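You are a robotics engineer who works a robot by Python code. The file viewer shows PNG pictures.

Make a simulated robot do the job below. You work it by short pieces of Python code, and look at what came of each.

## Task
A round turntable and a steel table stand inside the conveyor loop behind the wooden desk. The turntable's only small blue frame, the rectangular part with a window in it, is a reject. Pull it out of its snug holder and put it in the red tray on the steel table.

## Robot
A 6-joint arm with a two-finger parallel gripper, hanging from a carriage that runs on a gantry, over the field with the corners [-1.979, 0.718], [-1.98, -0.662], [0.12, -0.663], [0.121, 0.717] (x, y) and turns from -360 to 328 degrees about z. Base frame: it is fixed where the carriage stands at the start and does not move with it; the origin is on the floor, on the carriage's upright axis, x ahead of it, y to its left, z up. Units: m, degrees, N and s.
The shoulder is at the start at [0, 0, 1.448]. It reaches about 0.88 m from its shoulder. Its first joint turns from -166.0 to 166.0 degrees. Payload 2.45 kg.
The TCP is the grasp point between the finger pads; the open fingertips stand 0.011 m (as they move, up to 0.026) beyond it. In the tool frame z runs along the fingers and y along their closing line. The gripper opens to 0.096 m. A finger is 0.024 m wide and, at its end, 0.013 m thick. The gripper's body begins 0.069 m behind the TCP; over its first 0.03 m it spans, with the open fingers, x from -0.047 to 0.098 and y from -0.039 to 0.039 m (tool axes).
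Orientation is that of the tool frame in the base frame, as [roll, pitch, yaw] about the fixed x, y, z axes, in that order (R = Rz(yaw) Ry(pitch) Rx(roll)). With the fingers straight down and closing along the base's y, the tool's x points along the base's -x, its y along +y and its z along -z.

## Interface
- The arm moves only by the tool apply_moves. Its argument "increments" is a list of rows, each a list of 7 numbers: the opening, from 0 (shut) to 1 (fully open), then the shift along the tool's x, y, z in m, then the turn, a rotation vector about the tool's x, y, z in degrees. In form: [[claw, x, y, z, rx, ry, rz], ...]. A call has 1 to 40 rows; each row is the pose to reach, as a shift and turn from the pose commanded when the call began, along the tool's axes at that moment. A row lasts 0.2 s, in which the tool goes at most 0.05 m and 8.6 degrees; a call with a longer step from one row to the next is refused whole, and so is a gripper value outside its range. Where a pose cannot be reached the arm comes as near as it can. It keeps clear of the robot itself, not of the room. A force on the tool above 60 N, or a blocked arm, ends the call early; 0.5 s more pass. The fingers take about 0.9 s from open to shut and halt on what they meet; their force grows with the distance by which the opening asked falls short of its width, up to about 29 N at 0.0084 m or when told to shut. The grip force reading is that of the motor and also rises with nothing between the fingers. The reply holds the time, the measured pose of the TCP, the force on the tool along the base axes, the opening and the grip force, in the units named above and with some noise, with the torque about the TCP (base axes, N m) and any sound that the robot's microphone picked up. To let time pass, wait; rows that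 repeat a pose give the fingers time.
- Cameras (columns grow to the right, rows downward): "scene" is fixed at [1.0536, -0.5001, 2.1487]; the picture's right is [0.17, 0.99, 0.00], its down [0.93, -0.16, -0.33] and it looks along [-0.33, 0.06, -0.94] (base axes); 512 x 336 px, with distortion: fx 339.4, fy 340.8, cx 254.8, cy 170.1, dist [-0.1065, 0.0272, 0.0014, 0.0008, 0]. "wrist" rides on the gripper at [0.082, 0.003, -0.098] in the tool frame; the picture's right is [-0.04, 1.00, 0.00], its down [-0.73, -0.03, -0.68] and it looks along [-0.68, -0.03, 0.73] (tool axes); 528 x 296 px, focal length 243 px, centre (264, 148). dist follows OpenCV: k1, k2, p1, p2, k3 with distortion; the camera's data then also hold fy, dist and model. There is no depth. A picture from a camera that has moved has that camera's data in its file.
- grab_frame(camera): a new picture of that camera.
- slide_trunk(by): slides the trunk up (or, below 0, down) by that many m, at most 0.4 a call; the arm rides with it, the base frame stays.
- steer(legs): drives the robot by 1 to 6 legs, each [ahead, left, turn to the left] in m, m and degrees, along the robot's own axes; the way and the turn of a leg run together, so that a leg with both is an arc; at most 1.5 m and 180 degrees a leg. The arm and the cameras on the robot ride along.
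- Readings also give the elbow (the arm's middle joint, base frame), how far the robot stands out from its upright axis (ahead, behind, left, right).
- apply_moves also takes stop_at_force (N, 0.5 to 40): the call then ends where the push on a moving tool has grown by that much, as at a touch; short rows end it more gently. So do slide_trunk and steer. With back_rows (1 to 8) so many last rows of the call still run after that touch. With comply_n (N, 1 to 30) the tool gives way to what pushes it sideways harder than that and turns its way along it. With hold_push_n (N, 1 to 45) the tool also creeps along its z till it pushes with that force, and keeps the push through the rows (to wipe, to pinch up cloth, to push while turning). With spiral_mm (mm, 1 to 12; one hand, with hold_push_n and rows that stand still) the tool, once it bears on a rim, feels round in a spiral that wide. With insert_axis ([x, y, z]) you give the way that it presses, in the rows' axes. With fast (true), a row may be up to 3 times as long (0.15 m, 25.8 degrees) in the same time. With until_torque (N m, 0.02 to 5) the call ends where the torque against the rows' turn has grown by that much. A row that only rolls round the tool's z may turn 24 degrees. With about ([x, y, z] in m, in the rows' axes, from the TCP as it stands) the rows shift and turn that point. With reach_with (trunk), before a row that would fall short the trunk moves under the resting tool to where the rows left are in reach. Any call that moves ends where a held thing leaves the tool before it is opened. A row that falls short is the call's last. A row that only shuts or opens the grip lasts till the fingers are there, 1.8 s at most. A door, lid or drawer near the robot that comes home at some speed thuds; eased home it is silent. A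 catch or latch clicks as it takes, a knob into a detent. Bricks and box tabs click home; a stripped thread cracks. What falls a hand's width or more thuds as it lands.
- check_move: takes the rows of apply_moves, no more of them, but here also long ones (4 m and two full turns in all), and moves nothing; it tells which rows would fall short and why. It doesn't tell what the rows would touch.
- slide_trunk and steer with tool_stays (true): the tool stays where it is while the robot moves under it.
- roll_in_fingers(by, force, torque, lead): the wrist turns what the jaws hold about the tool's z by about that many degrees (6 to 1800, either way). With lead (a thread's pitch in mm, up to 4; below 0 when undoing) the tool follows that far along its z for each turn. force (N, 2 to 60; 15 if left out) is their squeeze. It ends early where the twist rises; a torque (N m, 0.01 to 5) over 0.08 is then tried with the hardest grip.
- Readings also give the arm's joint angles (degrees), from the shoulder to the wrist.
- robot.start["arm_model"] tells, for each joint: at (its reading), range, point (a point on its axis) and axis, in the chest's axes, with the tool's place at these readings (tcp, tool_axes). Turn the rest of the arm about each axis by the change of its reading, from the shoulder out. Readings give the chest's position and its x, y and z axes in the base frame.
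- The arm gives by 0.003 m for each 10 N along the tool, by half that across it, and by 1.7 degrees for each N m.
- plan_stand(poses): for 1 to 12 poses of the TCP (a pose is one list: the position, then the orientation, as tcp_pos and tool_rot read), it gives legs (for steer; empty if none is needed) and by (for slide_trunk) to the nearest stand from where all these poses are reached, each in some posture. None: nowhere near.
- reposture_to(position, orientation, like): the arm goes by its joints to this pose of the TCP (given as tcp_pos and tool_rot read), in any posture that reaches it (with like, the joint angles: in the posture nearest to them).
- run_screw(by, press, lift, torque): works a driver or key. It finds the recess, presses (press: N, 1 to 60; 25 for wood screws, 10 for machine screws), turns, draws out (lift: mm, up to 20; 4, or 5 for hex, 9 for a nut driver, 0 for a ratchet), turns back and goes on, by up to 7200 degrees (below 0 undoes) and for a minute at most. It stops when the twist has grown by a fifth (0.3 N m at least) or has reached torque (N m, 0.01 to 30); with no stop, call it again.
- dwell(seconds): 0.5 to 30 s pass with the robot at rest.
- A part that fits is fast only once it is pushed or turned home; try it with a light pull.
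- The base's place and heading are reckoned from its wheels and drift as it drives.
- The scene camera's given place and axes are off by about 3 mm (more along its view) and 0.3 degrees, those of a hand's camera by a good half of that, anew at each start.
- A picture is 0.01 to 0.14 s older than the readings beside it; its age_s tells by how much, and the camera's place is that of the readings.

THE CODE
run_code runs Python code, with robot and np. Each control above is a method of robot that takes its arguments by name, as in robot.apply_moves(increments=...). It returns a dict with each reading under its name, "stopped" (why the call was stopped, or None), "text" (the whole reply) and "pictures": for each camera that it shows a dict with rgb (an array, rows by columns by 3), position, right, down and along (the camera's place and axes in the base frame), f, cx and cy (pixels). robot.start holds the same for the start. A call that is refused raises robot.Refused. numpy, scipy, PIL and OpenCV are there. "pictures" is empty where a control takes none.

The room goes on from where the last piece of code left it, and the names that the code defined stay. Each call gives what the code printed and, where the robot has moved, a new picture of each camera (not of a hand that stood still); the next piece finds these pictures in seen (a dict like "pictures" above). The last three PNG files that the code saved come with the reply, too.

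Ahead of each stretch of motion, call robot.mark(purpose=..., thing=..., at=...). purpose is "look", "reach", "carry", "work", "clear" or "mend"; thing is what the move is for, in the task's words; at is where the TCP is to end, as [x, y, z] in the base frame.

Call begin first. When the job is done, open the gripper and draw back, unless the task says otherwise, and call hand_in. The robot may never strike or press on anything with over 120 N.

Request:
begin()

```text
The code runs in /workdir/runs/start0.
time: 0.0
tcp_pos: [0.3094, -0.3097, 0.9994]
tool_rot: [-179.9, 0.2, -180.0]
wrist_force: [-0.6, 1.0, 0.5]
wrist_torque: [0.0, -0.01, -0.03]
grip_width: 0.0961
gripper_force: 0.1
joint angles: [44.9, 18.5, 0.0, 96.8, 0.0, -115.2, -44.9]
elbow: [0.1022, -0.1006, 1.1241]
trunk travel left (down, up): [-0.402, 0.2]
robot x, y, heading: [0.0025, 0.0039, -0.1]
stands out: [0.363, 0.097, 0.125, 0.378]
chest position: [0.0004, 0.0, 1.4477]
chest axes: [[1.0, 0.0, 0.0], [0.0, 1.0, 0.0], [0.0, 0.0, 1.0]]
at 0 s; pictures: scene, wrist
```

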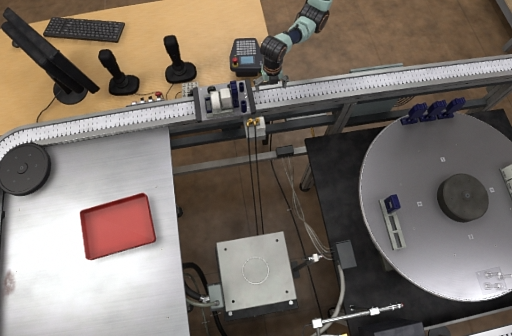

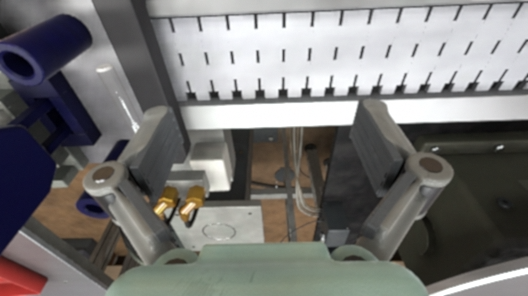

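```python
from PIL import Image
import cv2
s=robot.start
print({k:v for k,v in s.items() if k not in('pictures',)})
for k,p in s['pictures'].items():
    print(k,{a:b for a,b in p.items() if a!='rgb'})
im=s['pictures']['scene']['rgb']
Image.fromarray(im).resize((1536,1008),Image.LANCZOS).save('scene.png')
Image.fromarray(im[160:270,350:450]).resize((1000,1100),Image.BICUBIC).save('crop.png')
Image.fromarray(im[80:336,340:512]).resize((860,1280),Image.BICUBIC).save('crop2.png')
```

```text
{'stopped': None, 'text': 'time: 0.0\ntcp_pos: [0.3094, -0.3097, 0.9994]\ntool_rot: [-179.9, 0.2, -180.0]\nwrist_force: [-0.6, 1.0, 0.5]\nwrist_torque: [0.0, -0.01, -0.03]\ngrip_width: 0.0961\ngripper_force: 0.1\njoint angles: [44.9, 18.5, 0.0, 96.8, 0.0, -115.2, -44.9]\nelbow: [0.1022, -0.1006, 1.1241]\ntrunk travel left (down, up): [-0.402, 0.2]\nrobot x, y, heading: [0.0025, 0.0039, -0.1]\nstands out: [0.363, 0.097, 0.125, 0.378]\nchest position: [0.0004, 0.0, 1.4477]\nchest axes: [[1.0, 0.0, 0.0], [0.0, 1.0, 0.0], [0.0, 0.0, 1.0]]', 'time': 0.0, 'tcp_pos': [0.3094, -0.3097, 0.9994], 'tool_rot': [-179.9, 0.2, -180.0], 'wrist_force': [-0.6, 1.0, 0.5], 'wrist_torque': [0.0, -0.01, -0.03], 'grip_width': 0.0961, 'gripper_force': 0.1, 'joint angles': [44.9, 18.5, 0.0, 96.8, 0.0, -115.2, -44.9], 'elbow': [0.1022, -0.1006, 1.1241], 'trunk travel left (down, up)': [-0.402, 0.2], 'robot x, y, heading': [0.0025, 0.0039, -0.1], 'stands out': [0.363, 0.097, 0.125, 0.378], 'chest position': [0.0004, 0.0, 1.4477], 'chest axes': [[1.0, 0.0, 0.0], [0.0, 1.0, 0.0], [0.0, 0.0, 1.0]], 'arm_model': {'at': [44.87, 18.46, 0.0, 96.83, 0.0, -115.17, -44.87], 'range': [[-164.0, 164.0], [-66.0, 124.0], [0.0, 0.0], [2.0, 147.0], [-164.0, 164.0], [-115.0, 55.0], [-172.0, 172.0]], 'point': [[0.0, 0.0, 0.1009],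 [0.0, 0.0, 0.0], [0.0238, -0.0237, -0.1007], [0.1039, -0.1035, -0.3242], [0.1773, -0.1765, -0.3156], [0.3098, -0.3084, -0.2273], [0.3099, -0.3085, -0.2973]], 'axis': [[0.0, 0.0, -1.0], [-0.7055, -0.7087, 0.0], [0.0, 0.0, 0.0], [-0.7055, -0.7087, 0.0], [0.6408, -0.6379, 0.4272], [-0.7055, -0.7087, 0.0], [0.0015, -0.0015, -1.0]], 'slides': [False, False, False, False, False, False, False], 'tcp': [0.3101, -0.3087, -0.4489], 'tool_axes': [[-1.0, 0.0001, -0.0015], [0.0001, 1.0, -0.0015], [0.0015, -0.0015, -1.0]]}}
scene {'position': array([ 1.0536, -0.5001,  2.1487]), 'right': array([0.1665, 0.986 , 0.    ]), 'down': array([ 0.9293, -0.157 , -0.3342]), 'along': array([-0.3296,  0.0557, -0.9425]), 'f': 339.4, 'cx': 254.8, 'cy': 170.1, 'fy': 340.8, 'dist': array([-0.1065,  0.0272,  0.0014,  0.0008,  0.    ]), 'model': 'radial', 'age_s': 0.112}
wrist {'position': array([ 0.2284, -0.3053,  1.0979]), 'right': array([ 0.0395,  0.9992, -0.0012]), 'down': array([ 0.7336, -0.0282,  0.679 ]), 'along': array([ 0.6784, -0.0278, -0.7341]), 'f': 243.4, 'cx': 264.0, 'cy': 148.0, 'age_s': 0.116}
at 0 s; pictures: scene.png, crop.png, crop2.png
```

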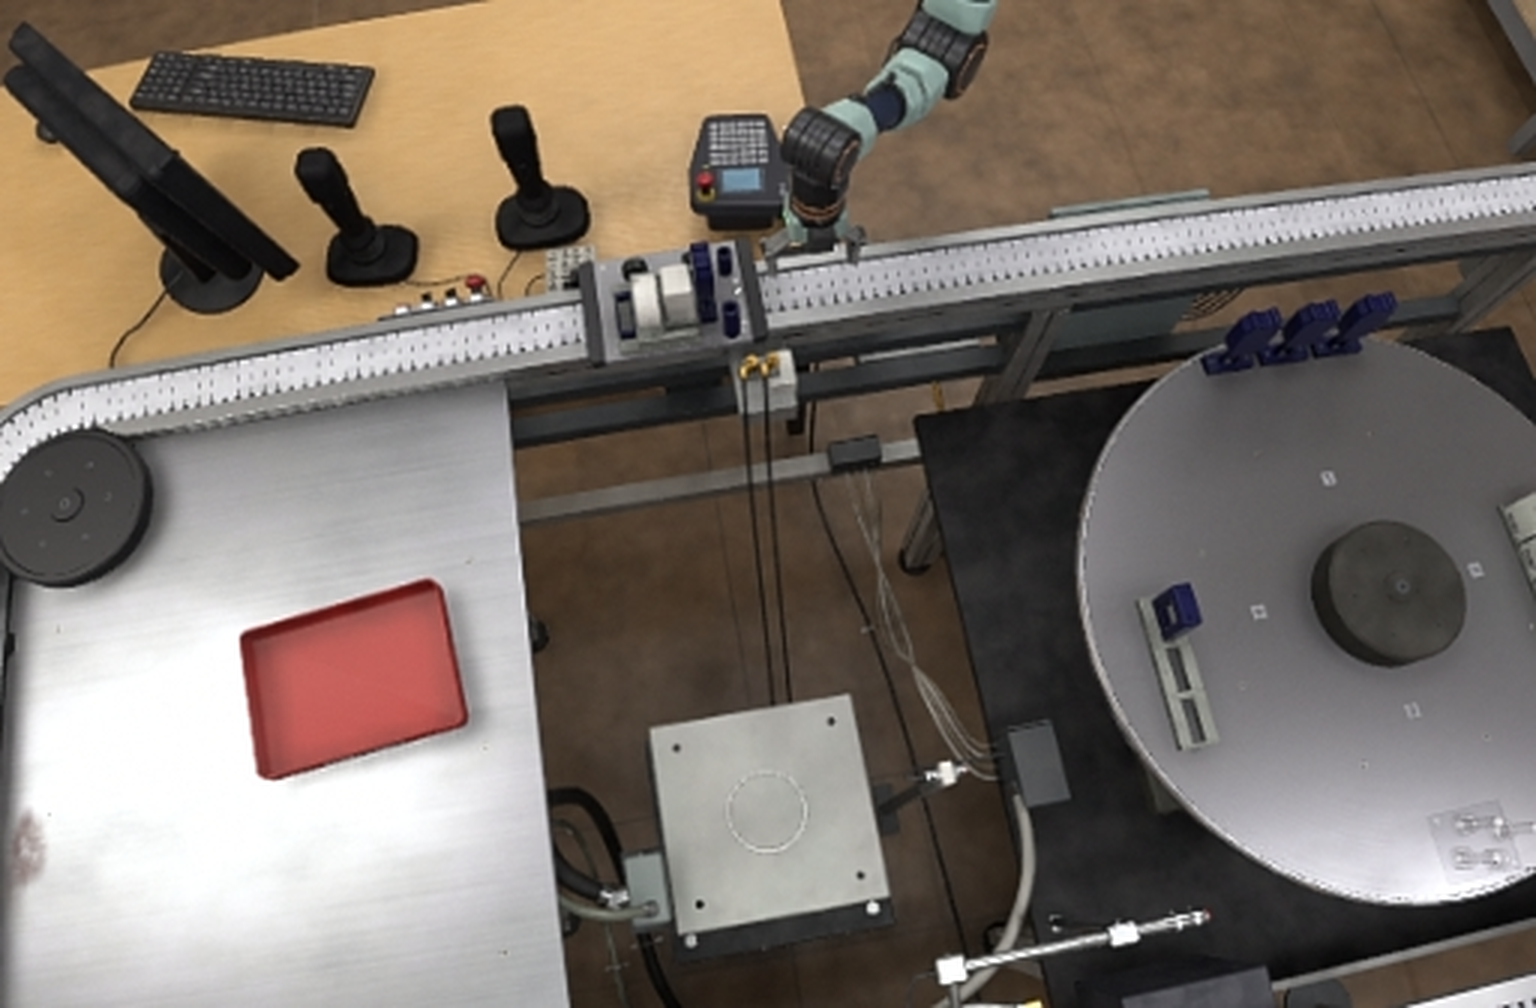

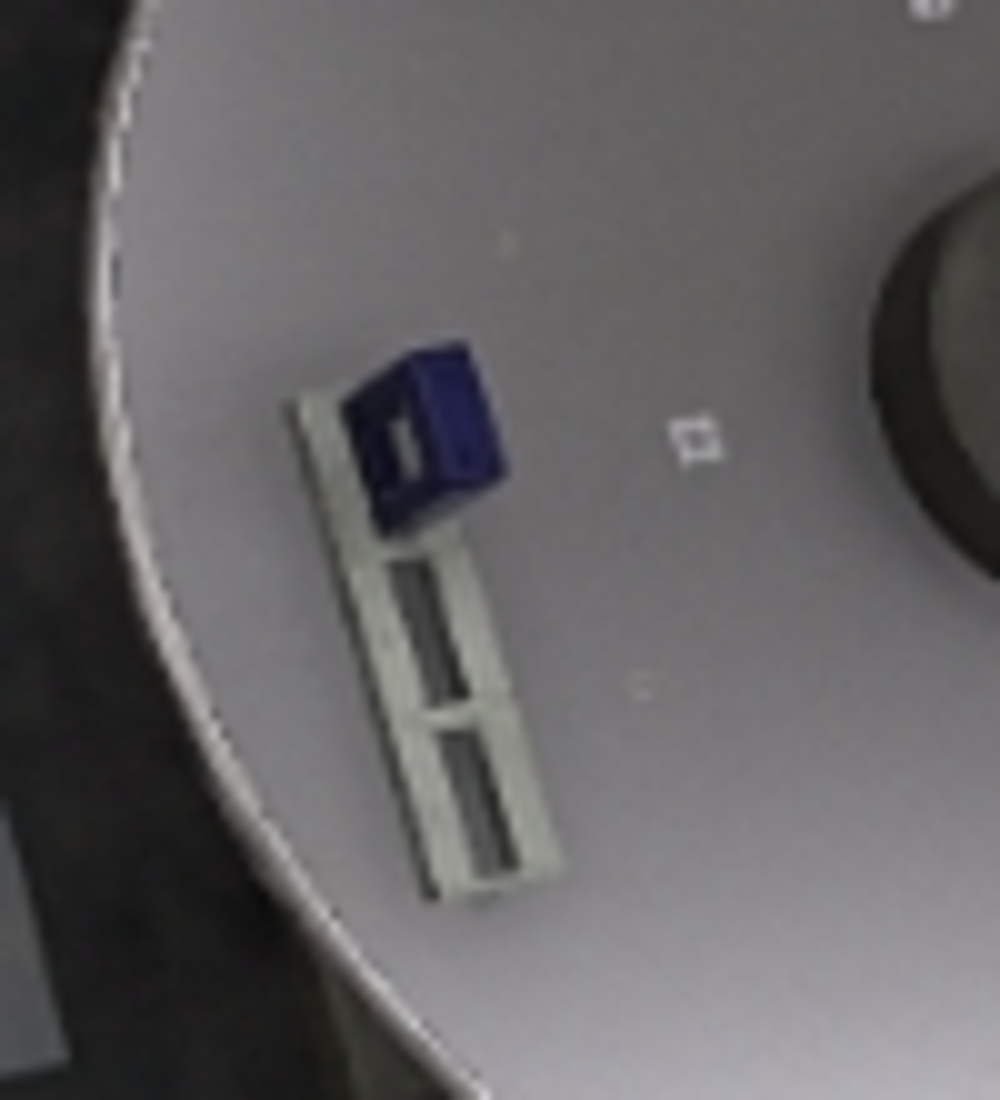

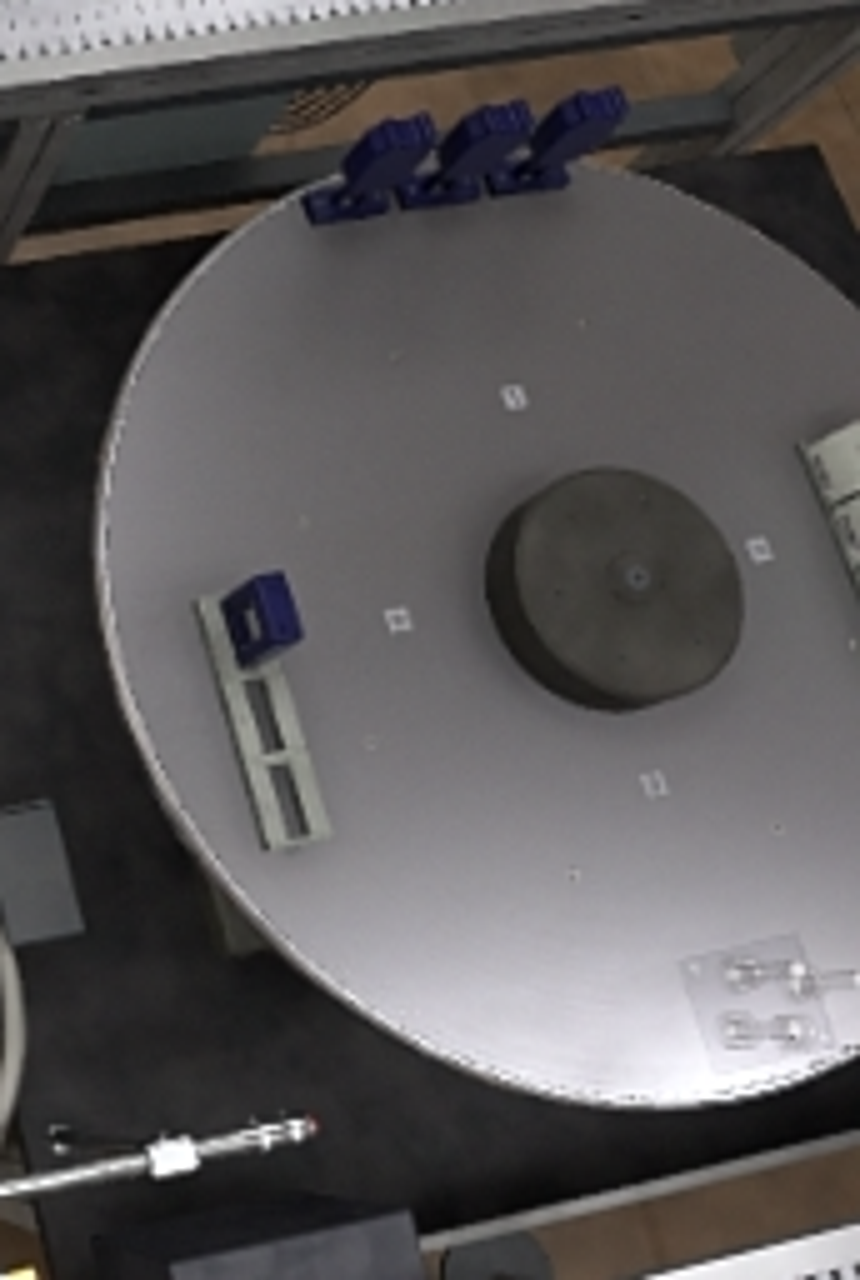

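```python
from scipy.spatial.transform import Rotation as Rot
def ray(p,u,v):
    if 'dist' in p:
        K=np.array([[p['f'],0,p['cx']],[0,p.get('fy',p['f']),p['cy']],[0,0,1]])
        xy=cv2.undistortPoints(np.array([[[u,v]]],float),K,np.array(p['dist']))[0,0]
    else: xy=[(u-p['cx'])/p['f'],(v-p['cy'])/p['f']]
    d=xy[0]*np.array(p['right'])+xy[1]*np.array(p['down'])+np.array(p['along'])
    return np.array(p['position']),d/np.linalg.norm(d)
def atz(p,u,v,z):
    o,d=ray(p,u,v);return o+d*(z-o[2])/d[2]
def proj(p,X):
    X=np.atleast_2d(X)-np.array(p['position'])
    c=np.stack([X@p['right'],X@p['down'],X@p['along']],1)
    K=np.array([[p['f'],0,p['cx']],[0,p.get('fy',p['f']),p['cy']],[0,0,1]])
    return cv2.projectPoints(c,np.zeros(3),np.zeros(3),K,np.array(p.get('dist',np.zeros(5)),float))[0][:,0]
def tri(rs):
    A=np.zeros((3,3));b=np.zeros(3)
    for o,d in rs:
        M=np.eye(3)-np.outer(d,d);A+=M;b+=M@o
    X=np.linalg.solve(A,b)
    return X,[np.linalg.norm(np.cross(X-o,d)) for o,d in rs]
def avg(cam,n=8):
    L=[robot.grab_frame(camera=cam)['pictures'][cam] for i in range(n)]
    p=dict(L[-1]);p['rgb']=np.mean([l['rgb'].astype(float) for l in L],0)
    return p
def crop(p,x0,y0,x1,y1,k,name,gam=1.0):
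    a=(255*(np.clip(p['rgb'][y0:y1,x0:x1]/255.,0,1))**gam).astype(np.uint8)
    Image.fromarray(a).resize(((x1-x0)*k,(y1-y0)*k),Image.BICUBIC).save(name)
S0=avg('scene');W0=avg('wrist')
crop(W0,0,0,528,296,3,'w.png',0.7)
crop(S0,370,185,420,255,16,'c.png',0.6)
print(tri([ray(S0,255.3,270),ray(W0,218,231)]))
for z in(.7,.75,.8,.85,.9,.95):
    print(z,atz(S0,395.5,201,z),atz(S0,118,226,z))
print(robot.grab_frame(camera='scene')['text'])
```

```text
(array([ 0.976374  , -0.48700735,  0.69023044]), [np.float64(0.0019639975724799184), np.float64(0.001963997572479806)])
0.7 [0.79492642 0.18063894 0.7       ] [ 0.70125109 -1.04612691  0.7       ]
0.75 [0.8038542  0.15714412 0.75      ] [ 0.71341195 -1.0272815   0.75      ]
0.8 [0.81278198 0.1336493  0.8       ] [ 0.72557282 -1.00843609  0.8       ]
0.85 [0.82170977 0.11015448 0.85      ] [ 0.73773368 -0.98959068  0.85      ]
0.9 [0.83063755 0.08665966 0.9       ] [ 0.74989455 -0.97074527  0.9       ]
0.95 [0.83956533 0.06316483 0.95      ] [ 0.76205541 -0.95189986  0.95      ]
taken
at 0 s; pictures: w.png, c.png
```

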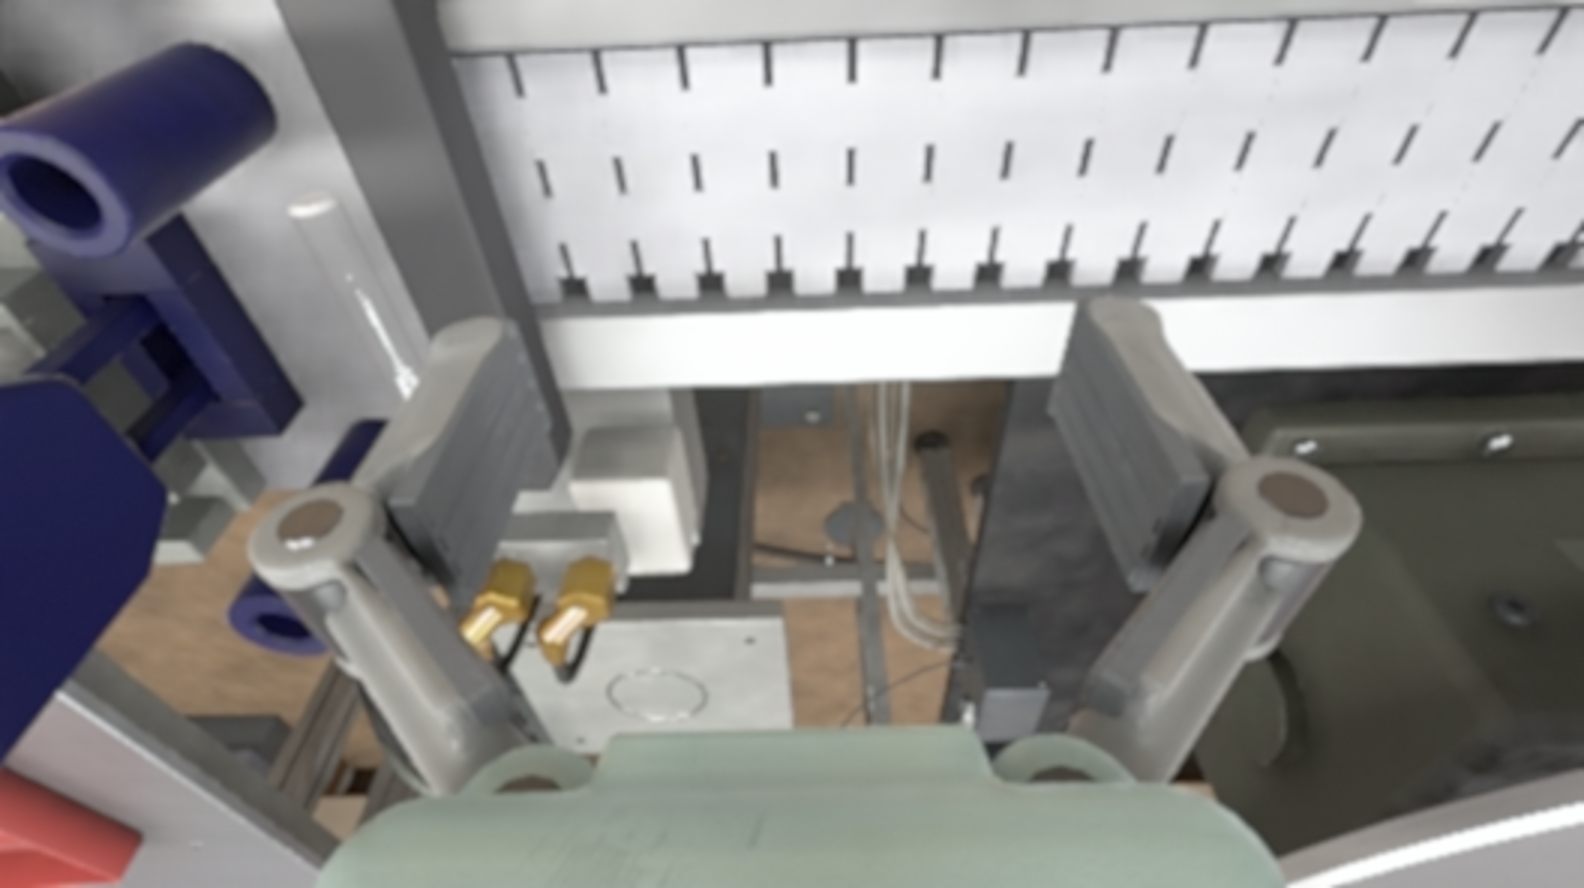

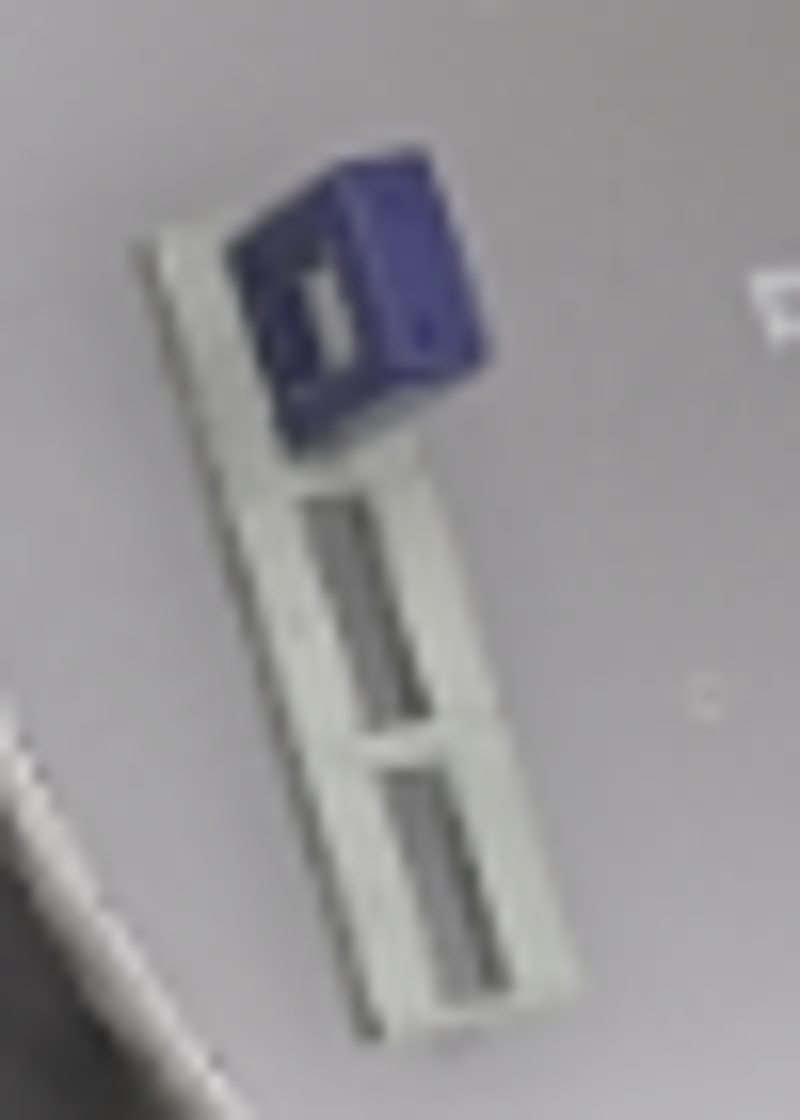

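```python
np.set_printoptions(precision=4,suppress=True)
print('tray far corner',tri([ray(S0,155.5,240),ray(W0,41,293)]))
print('tray near corner',tri([ray(S0,146,193.5),ray(W0,41,293)]))
rim=[(1200,352),(1160,380),(1130,415),(1105,455),(1088,500),(1081,550),(1086,610),(1105,665),(1140,735),(1200,805),(1300,875),(1430,902)]
for z in(.8,.85,.9,.95,1.0):
    P=np.array([atz(S0,u/3-.33,v/3-.33,z) for u,v in rim])
    A=np.c_[2*P[:,:2],np.ones(len(P))];c=np.linalg.lstsq(A,(P[:,:2]**2).sum(1),rcond=None)[0];r=np.sqrt(c[2]+c[0]**2+c[1]**2)
    print(z,c[:2],r,[np.linalg.norm(atz(W0,u,v,z)[:2]-c[:2])-r for u,v in((440,293),(480,281),(526,271))])
# pallet things
print('tube top',tri([ray(S0,725/3,252/3),ray(W0,17,65)]))
print('tube2 top',tri([ray(S0,731/3,308/3),ray(W0,94,208)]))
print('brass',tri([ray(S0,770/3,364/3),ray(W0,189,209)]))
```

```text
tray far corner (array([ 0.8248, -0.8313,  0.9159]), [np.float64(0.0035581429380026823), np.float64(0.003558142938002711)])
tray near corner (array([ 0.6993, -0.7905,  0.9668]), [np.float64(0.05411926811076555), np.float64(0.05411926811076583)])
0.8 [0.8361 0.4125] 0.4210464297310679 [np.float64(0.01574481848879583), np.float64(-0.11585963998944732), np.float64(-0.1897481358374936)]
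0.85 [0.8441 0.3786] 0.40543708629920816 [np.float64(-0.10621520939968038), np.float64(-0.2253203580912516), np.float64(-0.32515519132615556)]
0.9 [0.8522 0.3448] 0.38982774286734256 [np.float64(-0.13811231744970576), np.float64(-0.19727552529706624), np.float64(-0.24183094358635232)]
0.95 [0.8603 0.311 ] 0.3742183994354804 [np.float64(-0.039155172782382286), np.float64(-0.047045755766310926), np.float64(-0.058192276197323534)]
1.0 [0.8683 0.2771] 0.35860905600361614 [np.float64(0.12745047018765765), np.float64(0.13367011540531631), np.float64(0.13164960692344202)]
tube top (array([ 0.2746, -0.4237,  0.9854]), [np.float64(0.0019151763874157733), np.float64(0.0019151763874156037)])
tube2 top (array([ 0.3714, -0.4298,  1.0007]), [np.float64(0.0012004947539194515), np.float64(0.0012004947539192335)])
brass (array([ 0.4387, -0.3894,  0.9586]), [np.float64(0.0006327391766138895), np.float64(0.0006327391766138584)])
at 0 s; pictures: none, as the robot has not moved
```

```python
def c16(u,v): return (370+(u+.5)/16-.5,185+(v+.5)/16-.5)
zt=0.975
for n,q in dict(h1=(160,228),h2=(388,1038),h3=(585,990),s1=(300,497),s2=(365,492),s3=(370,733),s4=(433,718),s5=(380,772),s6=(447,765),s7=(445,1005),s8=(513,990),b1=(225,250),b2=(290,455)).items():
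    print(n,atz(S0,*c16(*q),zt))
for z in(1.02,1.03,1.04):
    print(z,[atz(S0,*c16(*q),z) for q in((338,165),(425,147),(492,365),(402,388))])
for q in((240,635),(438,576),(470,724),(260,782)): print('tray',atz(S0,q[0]/3-.33,q[1]/3-.33,.916))
def Rtool(tilt,yaw,roll=0):
    R0=np.diag([-1.,1,-1])
    return Rot.from_euler('z',yaw,degrees=True).as_matrix()@Rot.from_euler('x',roll,degrees=True).as_matrix()@Rot.from_euler('y',-tilt,degrees=True).as_matrix()@R0
def rpy(R): return Rot.from_matrix(R).as_euler('xyz',degrees=True)
for t in(20,25,30,35,40):
    print(t,robot.plan_stand(poses=[[.853,.025,z,*rpy(Rtool(t,0))] for z in(1.015,1.1)])['text'])
    print(t,robot.plan_stand(poses=[[.75,-.96,z,*rpy(Rtool(t,-25))] for z in(.93,1.05)])['text'])
```

```text
h1 [ 0.8258 -0.0048  0.975 ]
h2 [ 1.0086 -0.0051  0.975 ]
h3 [1.0069 0.0413 0.975 ]
s1 [0.8908 0.0094 0.975 ]
s2 [0.8923 0.0244 0.975 ]
s3 [0.9443 0.0099 0.975 ]
s4 [0.9436 0.025  0.975 ]
s5 [0.9529 0.0097 0.975 ]
s6 [0.9542 0.0251 0.975 ]
s7 [1.0042 0.0095 0.975 ]
s8 [1.0039 0.0254 0.975 ]
b1 [0.8334 0.0086 0.975 ]
b2 [0.8812 0.0099 0.975 ]
1.02 [array([0.8278, 0.0197, 1.02  ]), array([0.8273, 0.0402, 1.02  ]), array([0.8767, 0.0404, 1.02  ]), array([0.8781, 0.0191, 1.02  ])]
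1.03 [array([0.8298, 0.015 , 1.03  ]), array([0.8293, 0.0355, 1.03  ]), array([0.8783, 0.0356, 1.03  ]), array([0.8796, 0.0145, 1.03  ])]
1.04 [array([0.8318, 0.0104, 1.04  ]), array([0.8313, 0.0307, 1.04  ]), array([0.8798, 0.0308, 1.04  ]), array([0.8812, 0.0099, 1.04  ])]
tray [ 0.6744 -1.112   0.916 ]
tray [ 0.6387 -0.8521  0.916 ]
tray [ 0.8311 -0.8255  0.916 ]
tray [ 0.8615 -1.0886  0.916 ]
20 legs: None
by: None
20 legs: None
by: None
25 legs: None
by: None
25 legs: [[0.1202, -0.66, 0.0]]
by: -0.2
30 legs: [[0.1204, 0.0001, 0.0]]
by: -0.2
30 legs: [[0.1202, -0.66, 0.0]]
by: -0.2
35 legs: [[0.1204, 0.0001, 0.0]]
by: -0.2
35 legs: [[0.1202, -0.66, 0.0]]
by: -0.3
40 legs: [[0.1204, 0.0001, 0.0]]
by: -0.2
40 legs: [[0.1202, -0.66, 0.0]]
by: -0.3
at 0 s; pictures: scene, wrist
```

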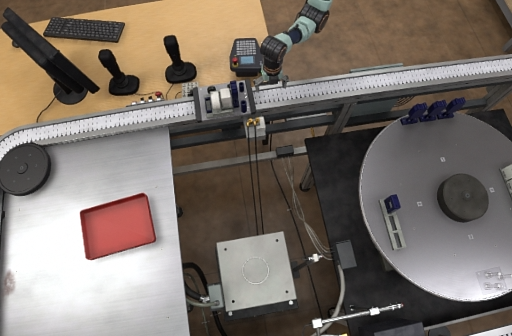

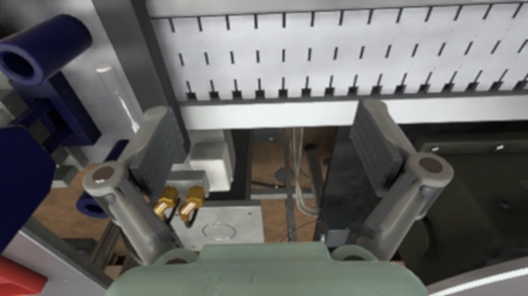

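```python
def Rof(r): return Rot.from_euler('xyz',r['tool_rot'],degrees=True).as_matrix()
def mkrows(p0,R0,poses):
    return [[float(g),*map(float,R0.T@(np.array(p)-p0)),*map(float,Rot.from_matrix(R0.T@R).as_rotvec(degrees=True))] for g,p,R in poses]
def line(p0,R0,p1,R1,g0,g1,step=0.04,astep=6,nmin=2):
    rv=Rot.from_matrix(R0.T@R1).as_rotvec()
    n=max(nmin,int(np.ceil(1.3*max(np.linalg.norm(np.array(p1)-p0)/step,np.degrees(np.linalg.norm(rv))/astep))))
    t=np.arange(1,n+1)/n; s=0.4*t+0.6*(3*t**2-2*t**3)
    return [(g0+(g1-g0)*a,p0+(np.array(p1)-p0)*a,R0@Rot.from_rotvec(rv*a).as_matrix()) for a in s]
RG=Rtool(30,0)
G=np.array([0.856,0.019,1.03])
robot.mark(purpose='reach',thing='small blue frame',at=G.tolist())
r=robot.steer(legs=[[0.116,0.012,0]]);print(r['text'])
p0=np.array(r['tcp_pos']);R0=Rof(r)
pre=G-0.08*RG[:,2]
rows=mkrows(p0,R0,line(p0,R0,pre+[0,0,0.13],RG,1,0.7,step=0.047))
c=robot.check_move(increments=rows);print(c['text'])
```

```text
time: 1.4
tcp_pos: [0.4248, -0.2964, 0.9983]
tool_rot: [-179.9, 0.2, -180.0]
wrist_force: [-1.2, 0.8, 0.2]
wrist_torque: [0.0, -0.01, 0.03]
grip_width: 0.0961
gripper_force: 0.0
joint angles: [44.9, 18.5, 0.0, 96.8, 0.0, -115.2, -44.9]
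elbow: [0.2199, -0.0887, 1.1233]
trunk travel left (down, up): [-0.402, 0.2]
robot x, y, heading: [0.1156, 0.0162, -0.2]
stands out: [0.364, 0.097, 0.125, 0.378]
chest position: [0.1158, 0.0126, 1.4474]
chest axes: [[1.0, 0.0, 0.0], [0.0, 1.0, 0.0], [0.0, 0.0, 1.0]]
would fall short: row 2, 3, 4, 5, 6, 7, 8 (row 2: joint 5 at its end (1 is at the shoulder); short by 0.025 m and 1.0 degrees; another posture of the arm reaches the last pose; with reach_with the robot looks for a place from which the rows are in reach)
at 1 s; pictures: scene, wrist
```

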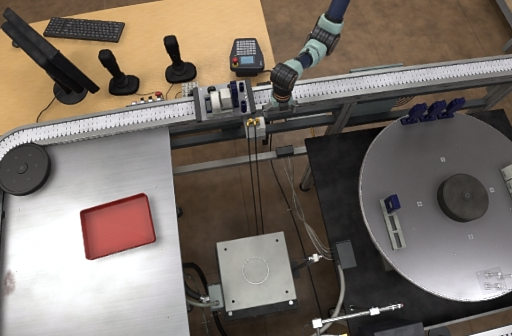

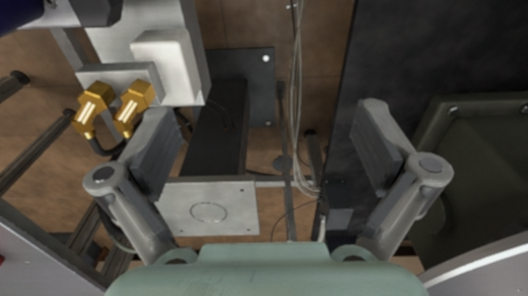

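```python
from scipy.optimize import least_squares
AM=robot.start['arm_model']
W1=seen['wrist']
def fk(q,ch,pts=False):
    R=np.eye(3);t=np.zeros(3);P=[]
    for i in range(7):
        a=np.array(AM['axis'][i]);pt=np.array(AM['point'][i])
        P.append(R@pt+t+ch)
        if np.linalg.norm(a)<.5: continue
        Ri=Rot.from_rotvec(a/np.linalg.norm(a)*np.radians(q[i]-AM['at'][i])).as_matrix()
        t=t+R@(pt-Ri@pt);R=R@Ri
    p=R@np.array(AM['tcp'])+t+ch;Rt=R@np.array(AM['tool_axes']).T
    return (p,Rt,P) if pts else (p,Rt)
def ik(p,R,ch,q0):
    def f(q):
        a,B=fk(q,ch);return np.r_[a-p,0.3*Rot.from_matrix(B.T@R).as_rotvec(),q[2]]
    s=least_squares(f,np.array(q0,float));return s.x,np.linalg.norm(s.fun)
ch=np.array(r['chest position']);q0=np.array(r['joint angles'])
for dz in(0,-.08,-.13):
  for tilt in(30,35):
    Rg=Rtool(tilt,0)
    for nm,p in(('pre',G-0.08*Rg[:,2]),('G',G-[0,0,.01]),('up',G+[0,0,.1])):
        q,e=ik(p,Rg,ch+[0,0,dz],q0);print(dz,tilt,nm,q.round(1),round(e,4),fk(q,ch+[0,0,dz],True)[2][3])
for z in(.95,.96,.97):
    P=np.array([atz(S0,u/3-.33,v/3-.33,z) for u,v in rim])
    A=np.c_[2*P[:,:2],np.ones(len(P))];c=np.linalg.lstsq(A,(P[:,:2]**2).sum(1),rcond=None)[0];rr=np.sqrt(c[2]+c[0]**2+c[1]**2)
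    print(z,c[:2],rr,[np.linalg.norm(atz(W1,u,v,z)[:2]-c[:2])-rr for u,v in((445,274),(480,257),(526,242))])
```

```text
0 30 pre [ -0.6  48.1  -0.   58.7  -0.3 -76.8   0.6] 0.0 [0.4036 0.0157 1.2382]
0 30 G [ -0.6  63.4  -0.   12.7  -0.4 -45.4   0.8] 0.0091 [0.4487 0.0159 1.3217]
0 30 up [ -0.6  59.7  -0.   41.2  -0.3 -70.9   0.6] 0.0 [0.4398 0.0158 1.3003]
0 35 pre [ -0.6  42.9  -0.   66.   -0.4 -73.9   0.6] 0.0 [0.3836 0.0156 1.2131]
0 35 G [ -0.6  58.8  -0.   20.3  -0.5 -44.1   0.8] 0.0 [0.4374 0.0159 1.2951]
0 35 up [ -0.6  54.6  -0.   49.7  -0.4 -69.3   0.6] 0.0 [0.4253 0.0158 1.2719]
-0.08 30 pre [ -0.6  52.7  -0.   65.1  -0.3 -87.8   0.5] 0.0 [0.4193 0.0158 1.1817]
-0.08 30 G [ -0.6  59.4   0.   36.1  -0.3 -65.6   0.6] 0.0 [0.4391 0.0158 1.2188]
-0.08 30 up [ -0.6  63.7   0.   48.   -0.3 -81.7   0.5] 0.0 [0.4493 0.0159 1.2433]
-0.08 35 pre [ -0.6  47.6   0.   72.5  -0.4 -85.2   0.6] 0.0 [0.4019 0.0158 1.1558]
-0.08 35 G [ -0.6  53.8  -0.   45.6  -0.4 -64.4   0.6] 0.0 [0.423  0.0157 1.1879]
-0.08 35 up [ -0.6  59.   -0.   56.   -0.3 -80.    0.5] 0.0 [0.4379 0.0159 1.2163]
-0.13 30 pre [ -0.6  56.7  -0.   66.8  -0.3 -93.5   0.5] 0.0 [0.4317 0.016  1.1536]
-0.13 30 G [ -0.6  60.3   0.   43.6  -0.3 -74.    0.6] 0.0 [0.4414 0.0158 1.1739]
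-0.13 30 up [ -0.6  67.8  -0.   48.9  -0.3 -86.8   0.5] 0.0 [0.4573 0.016  1.2176]
-0.13 35 pre [ -0.6  51.7  -0.   74.5  -0.4 -91.2   0.5] 0.0 [0.4163 0.0159 1.1268]
-0.13 35 G [ -0.6  55.4  -0.   51.9  -0.4 -72.2   0.6] 0.0 [0.4278 0.0158 1.1463]
-0.13 35 up [ -0.6  63.1   0.   57.2  -0.3 -85.3   0.5] 0.0 [0.448  0.016  1.1898]
0.95 [0.8603 0.311 ] 0.3742183994354804 [np.float64(-0.024323594966228324), np.float64(-0.020166061147223358), np.float64(-0.026198622389883852)]
0.96 [0.8619 0.3042] 0.3710965307491092 [np.float64(-0.0009110172892953794), np.float64(0.006417453222828551), np.float64(0.0026183702307373546)]
0.97 [0.8635 0.2974] 0.36797466206273777 [np.float64(0.02407133039341547), np.float64(0.0336882743694672), np.float64(0.03165210773887128)]
at 1 s; pictures: none, as the robot has not moved
```

```python
def jpath(qa,qb,ch,g0,g1,n):
    t=np.arange(1,n+1)/n; s=0.4*t+0.6*(3*t**2-2*t**3)
    return [(g0+(g1-g0)*a,*fk(qa+(qb-qa)*a,ch)) for a in s]
q1,e=ik(pre+[0,0,.10],RG,ch,q0)
rows=mkrows(p0,R0,jpath(q0,q1,ch,1,0.7,16))
c=robot.check_move(increments=rows);print(c['text'])
print(np.linalg.norm(np.diff(np.array(rows)[:,1:4],axis=0),axis=1).max())
if 'fall short:' not in c['text']:
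    r=robot.apply_moves(increments=rows);print(r['text'])
    W2=r['pictures']['wrist']
    if r['stopped'] is None:
        r=robot.slide_trunk(by=-0.10);print(r['text'])
        W3=avg('wrist');S3=avg('scene')
        crop(W3,0,0,528,296,3,'w.png',0.7)
        crop(W3,204,20,324,140,8,'w2.png',0.6)
```

```text
every row is in reach
0.0468456360238994
time: 5.1
tcp_pos: [0.8178, 0.0176, 1.2012]
tool_rot: [179.9, 29.6, 179.9]
wrist_force: [-0.1, -0.5, -0.3]
wrist_torque: [0.01, 0.02, 0.03]
grip_width: 0.0678
gripper_force: 0.1
joint angles: [-0.5, 54.9, 0.0, 64.9, -0.2, -90.1, 0.5]
elbow: [0.4282, 0.0137, 1.2706]
joints allow a turn about the tool's z of: [170.0, -170.0]
trunk travel left (down, up): [-0.402, 0.2]
robot x, y, heading: [0.1161, 0.0162, -0.2]
stands out: [0.723, 0.094, 0.124, 0.108]
chest position: [0.1163, 0.0125, 1.4474]
chest axes: [[1.0, 0.0, 0.0], [0.0, 1.0, -0.0001], [0.0, 0.0001, 1.0]]
Traceback (most recent call last):
  File "code7", line 11, in <module>
    W2=r['pictures']['wrist']
       ~~~~~~~~~~~~~^^^^^^^^^
KeyError: 'wrist'
at 5 s; pictures: scene, wrist
```

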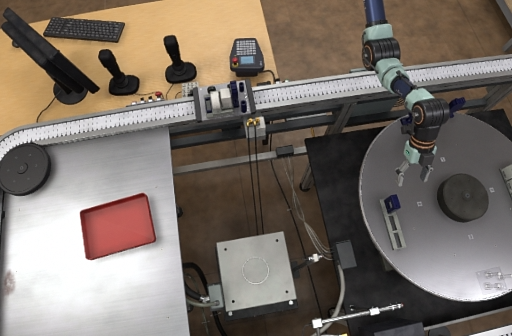

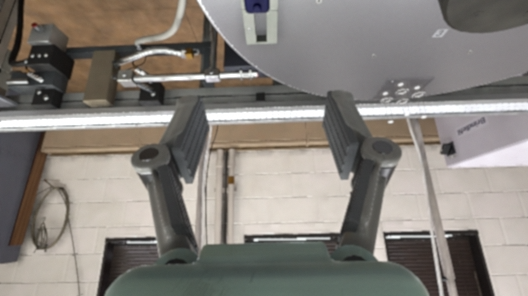

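```python
W2=avg('wrist',4)
r=robot.slide_trunk(by=-0.10);print(r['text'])
W3=avg('wrist');S3=avg('scene')
print({a:b for a,b in W3.items() if a!='rgb'})
crop(W3,204,10,324,130,8,'w2.png',0.6)
crop(W2,204,0,324,60,8,'w3.png',0.6)
```

```text
time: 6.8
tcp_pos: [0.8174, 0.0182, 1.1022]
tool_rot: [179.8, 29.8, -180.0]
wrist_force: [1.4, 0.1, 0.4]
wrist_torque: [0.02, 0.01, -0.03]
grip_width: 0.0678
gripper_force: 0.1
joint angles: [-0.5, 54.8, 0.0, 65.0, -0.1, -90.0, 0.4]
elbow: [0.4268, 0.0176, 1.1722]
trunk travel left (down, up): [-0.302, 0.3]
robot x, y, heading: [0.1161, 0.0162, -0.2]
stands out: [0.723, 0.094, 0.125, 0.108]
chest position: [0.1152, 0.0131, 1.3489]
chest axes: [[1.0, 0.0, 0.0], [0.0, 1.0, 0.0], [0.0, 0.0, 1.0]]
{'position': array([0.699, 0.02 , 1.147]), 'right': array([0.0333, 0.9992, 0.0222]), 'down': array([ 0.3006, -0.0313,  0.9532]), 'along': array([ 0.9532, -0.025 , -0.3014]), 'f': 243.4, 'cx': 264.0, 'cy': 148.0, 'age_s': 0.118}
at 7 s; pictures: scene, wrist, w2.png, w3.png
```

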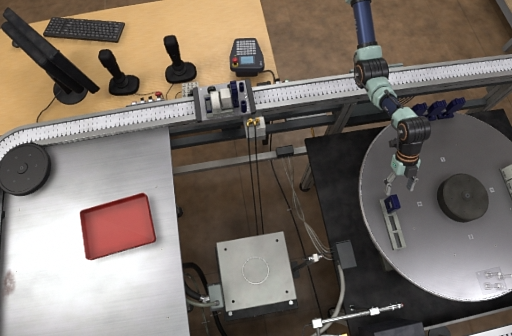

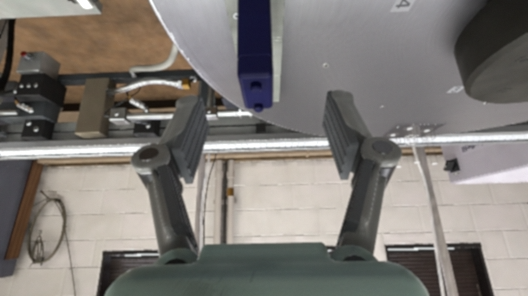

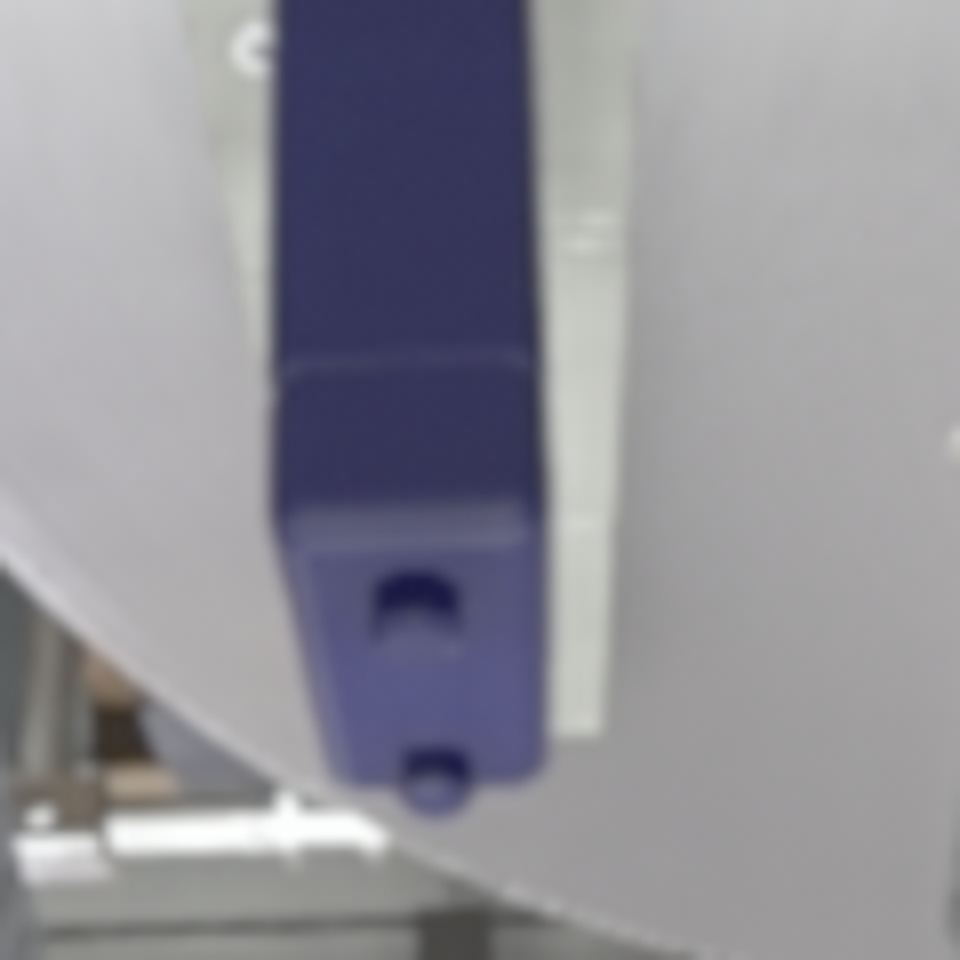

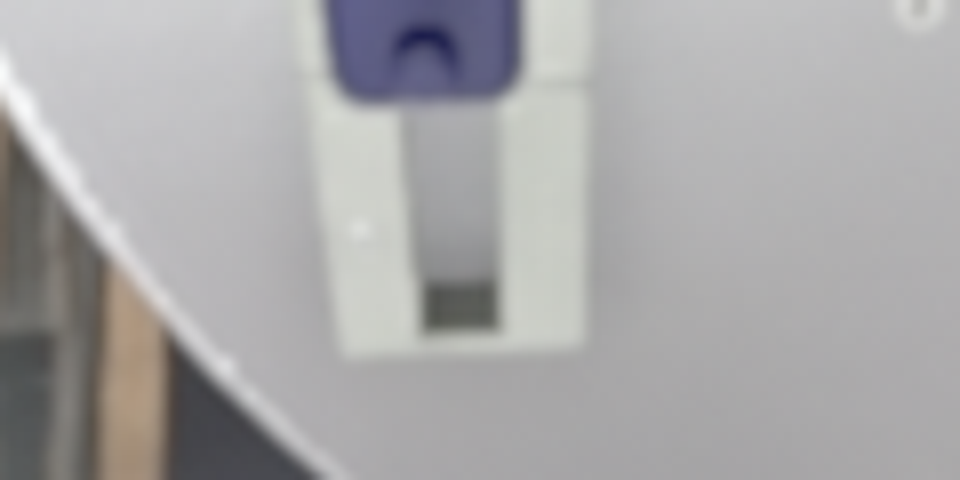

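```python
def w3(u,v): return (204+(u+.5)/8-.5,10+(v+.5)/8-.5)
def w2(u,v): return (204+(u+.5)/8-.5,(v+.5)/8-.5)
print('near -y',tri([ray(S0,*c16(338,165)),ray(W3,*w3(275,528))]))
print('near +y',tri([ray(S0,*c16(425,147)),ray(W3,*w3(550,520))]))
print('far +y',tri([ray(S0,*c16(492,365)),ray(W3,*w3(548,783)),ray(W2,*w2(523,100))]))
print('far -y',tri([ray(S0,*c16(402,388)),ray(W3,*w3(330,790)),ray(W2,*w2(335,105))]))
print('far pin top',tri([ray(W3,*w3(436,793)),ray(W2,*w2(425,72))]))
print('holder far -y',tri([ray(S0,*c16(388,1038)),ray(W2,*w2(343,360))]))
print('holder far +y',tri([ray(S0,*c16(585,990)),ray(W2,*w2(584,349)),ray(W3,*w3(603,737))]))
a=atz(W2,*w2(460,332),.975);print('slot end top',a)
o,d=ray(W2,*w2(460,282));print('slot end bottom',o+d*(a[0]-o[0])/d[0])
print('tcp px',proj(W3,r['tcp_pos']))
crop(W3,130,70,410,210,5,'f.png',0.7)
Rm=Rof(r);pm=np.array(r['tcp_pos'])
for sy in(-1,1):
    print(proj(W3,[pm+Rm@np.array([sx*.012,sy*.0339,z]) for sx in(-1,1) for z in(.02,-.02)]))
```

```text
near -y (array([0.8345, 0.002 , 1.0553]), [np.float64(0.0013937440521588553), np.float64(0.0013937440521588312)])
near +y (array([0.8342, 0.0232, 1.055 ]), [np.float64(0.0002835105835007823), np.float64(0.0002835105835007029)])
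far +y (array([0.8814, 0.0233, 1.0536]), [np.float64(0.0011219146785009307), np.float64(0.0009385373327980477), np.float64(0.0013461265322488975)])
far -y (array([0.882 , 0.0014, 1.0533]), [np.float64(0.002585771748299183), np.float64(0.0015219127010706957), np.float64(0.0020901872198011966)])
far pin top (array([0.867 , 0.012 , 1.0623]), [np.float64(0.00018813587551516126), np.float64(0.00018813587551512817)])
holder far -y (array([ 1.0081, -0.0095,  0.9806]), [np.float64(0.002027158552189658), np.float64(0.002027158552189697)])
holder far +y (array([1.0065, 0.0358, 0.982 ]), [np.float64(0.002211648987768035), np.float64(0.001373897530618309), np.float64(0.0013085434029434383)])
slot end top [1.0067 0.0115 0.975 ]
slot end bottom [1.0067 0.0117 0.9631]
tcp px [[266.2136 134.4135]]
[[211.7636 130.4667]
 [198.9817 180.8461]
 [203.6806  96.2955]
 [186.636  144.8966]]
[[322.2917 127.0261]
 [336.6457 177.3465]
 [327.7018  91.9476]
 [345.8792 140.188 ]]
at 7 s; pictures: f.png
```

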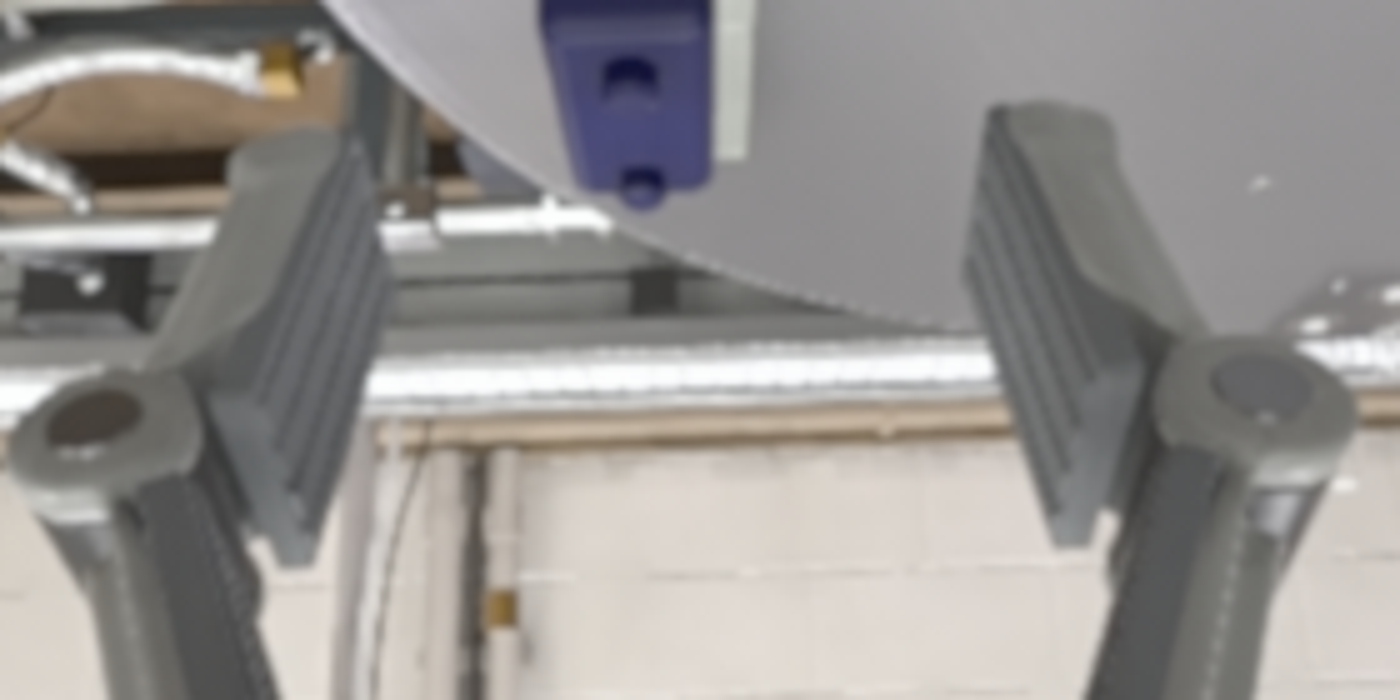

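```python
G=np.array([0.858,0.0125,1.040])
robot.mark(purpose='reach',thing='small blue frame',at=G.tolist())
p0=np.array(r['tcp_pos']);R0=Rof(r)
rows=mkrows(p0,R0,line(p0,R0,G,RG,0.7,0.5,step=0.02))
r=robot.apply_moves(increments=rows);print(r['text'])
W4=avg('wrist',3)
crop(W4,130,0,410,260,4,'f.png',0.6)
print(proj(W4,[[x,y,1.055] for x in(.834,.882) for y in(.002,.023)]))
```

```text
time: 8.2
tcp_pos: [0.8589, 0.0114, 1.0395]
tool_rot: [180.0, 30.0, -180.0]
wrist_force: [-0.6, -0.8, 0.0]
wrist_torque: [0.03, 0.0, 0.0]
grip_width: 0.0476
gripper_force: 0.0
joint angles: [0.1, 60.8, 0.0, 40.4, 0.1, -71.1, -0.2]
elbow: [0.4413, 0.0125, 1.2057]
joints allow a turn about the tool's z of: [170.0, -170.0]
trunk travel left (down, up): [-0.302, 0.3]
robot x, y, heading: [0.116, 0.0162, -0.2]
stands out: [0.766, 0.094, 0.125, 0.108]
chest position: [0.1151, 0.0131, 1.3489]
chest axes: [[1.0, 0.0, -0.0001], [0.0, 1.0, 0.0], [0.0001, 0.0, 1.0]]
[[241.078  150.2907]
 [293.094  148.811 ]
 [251.0073 173.2505]
 [286.4718 172.3281]]
at 8 s; pictures: scene, wrist, f.png
```

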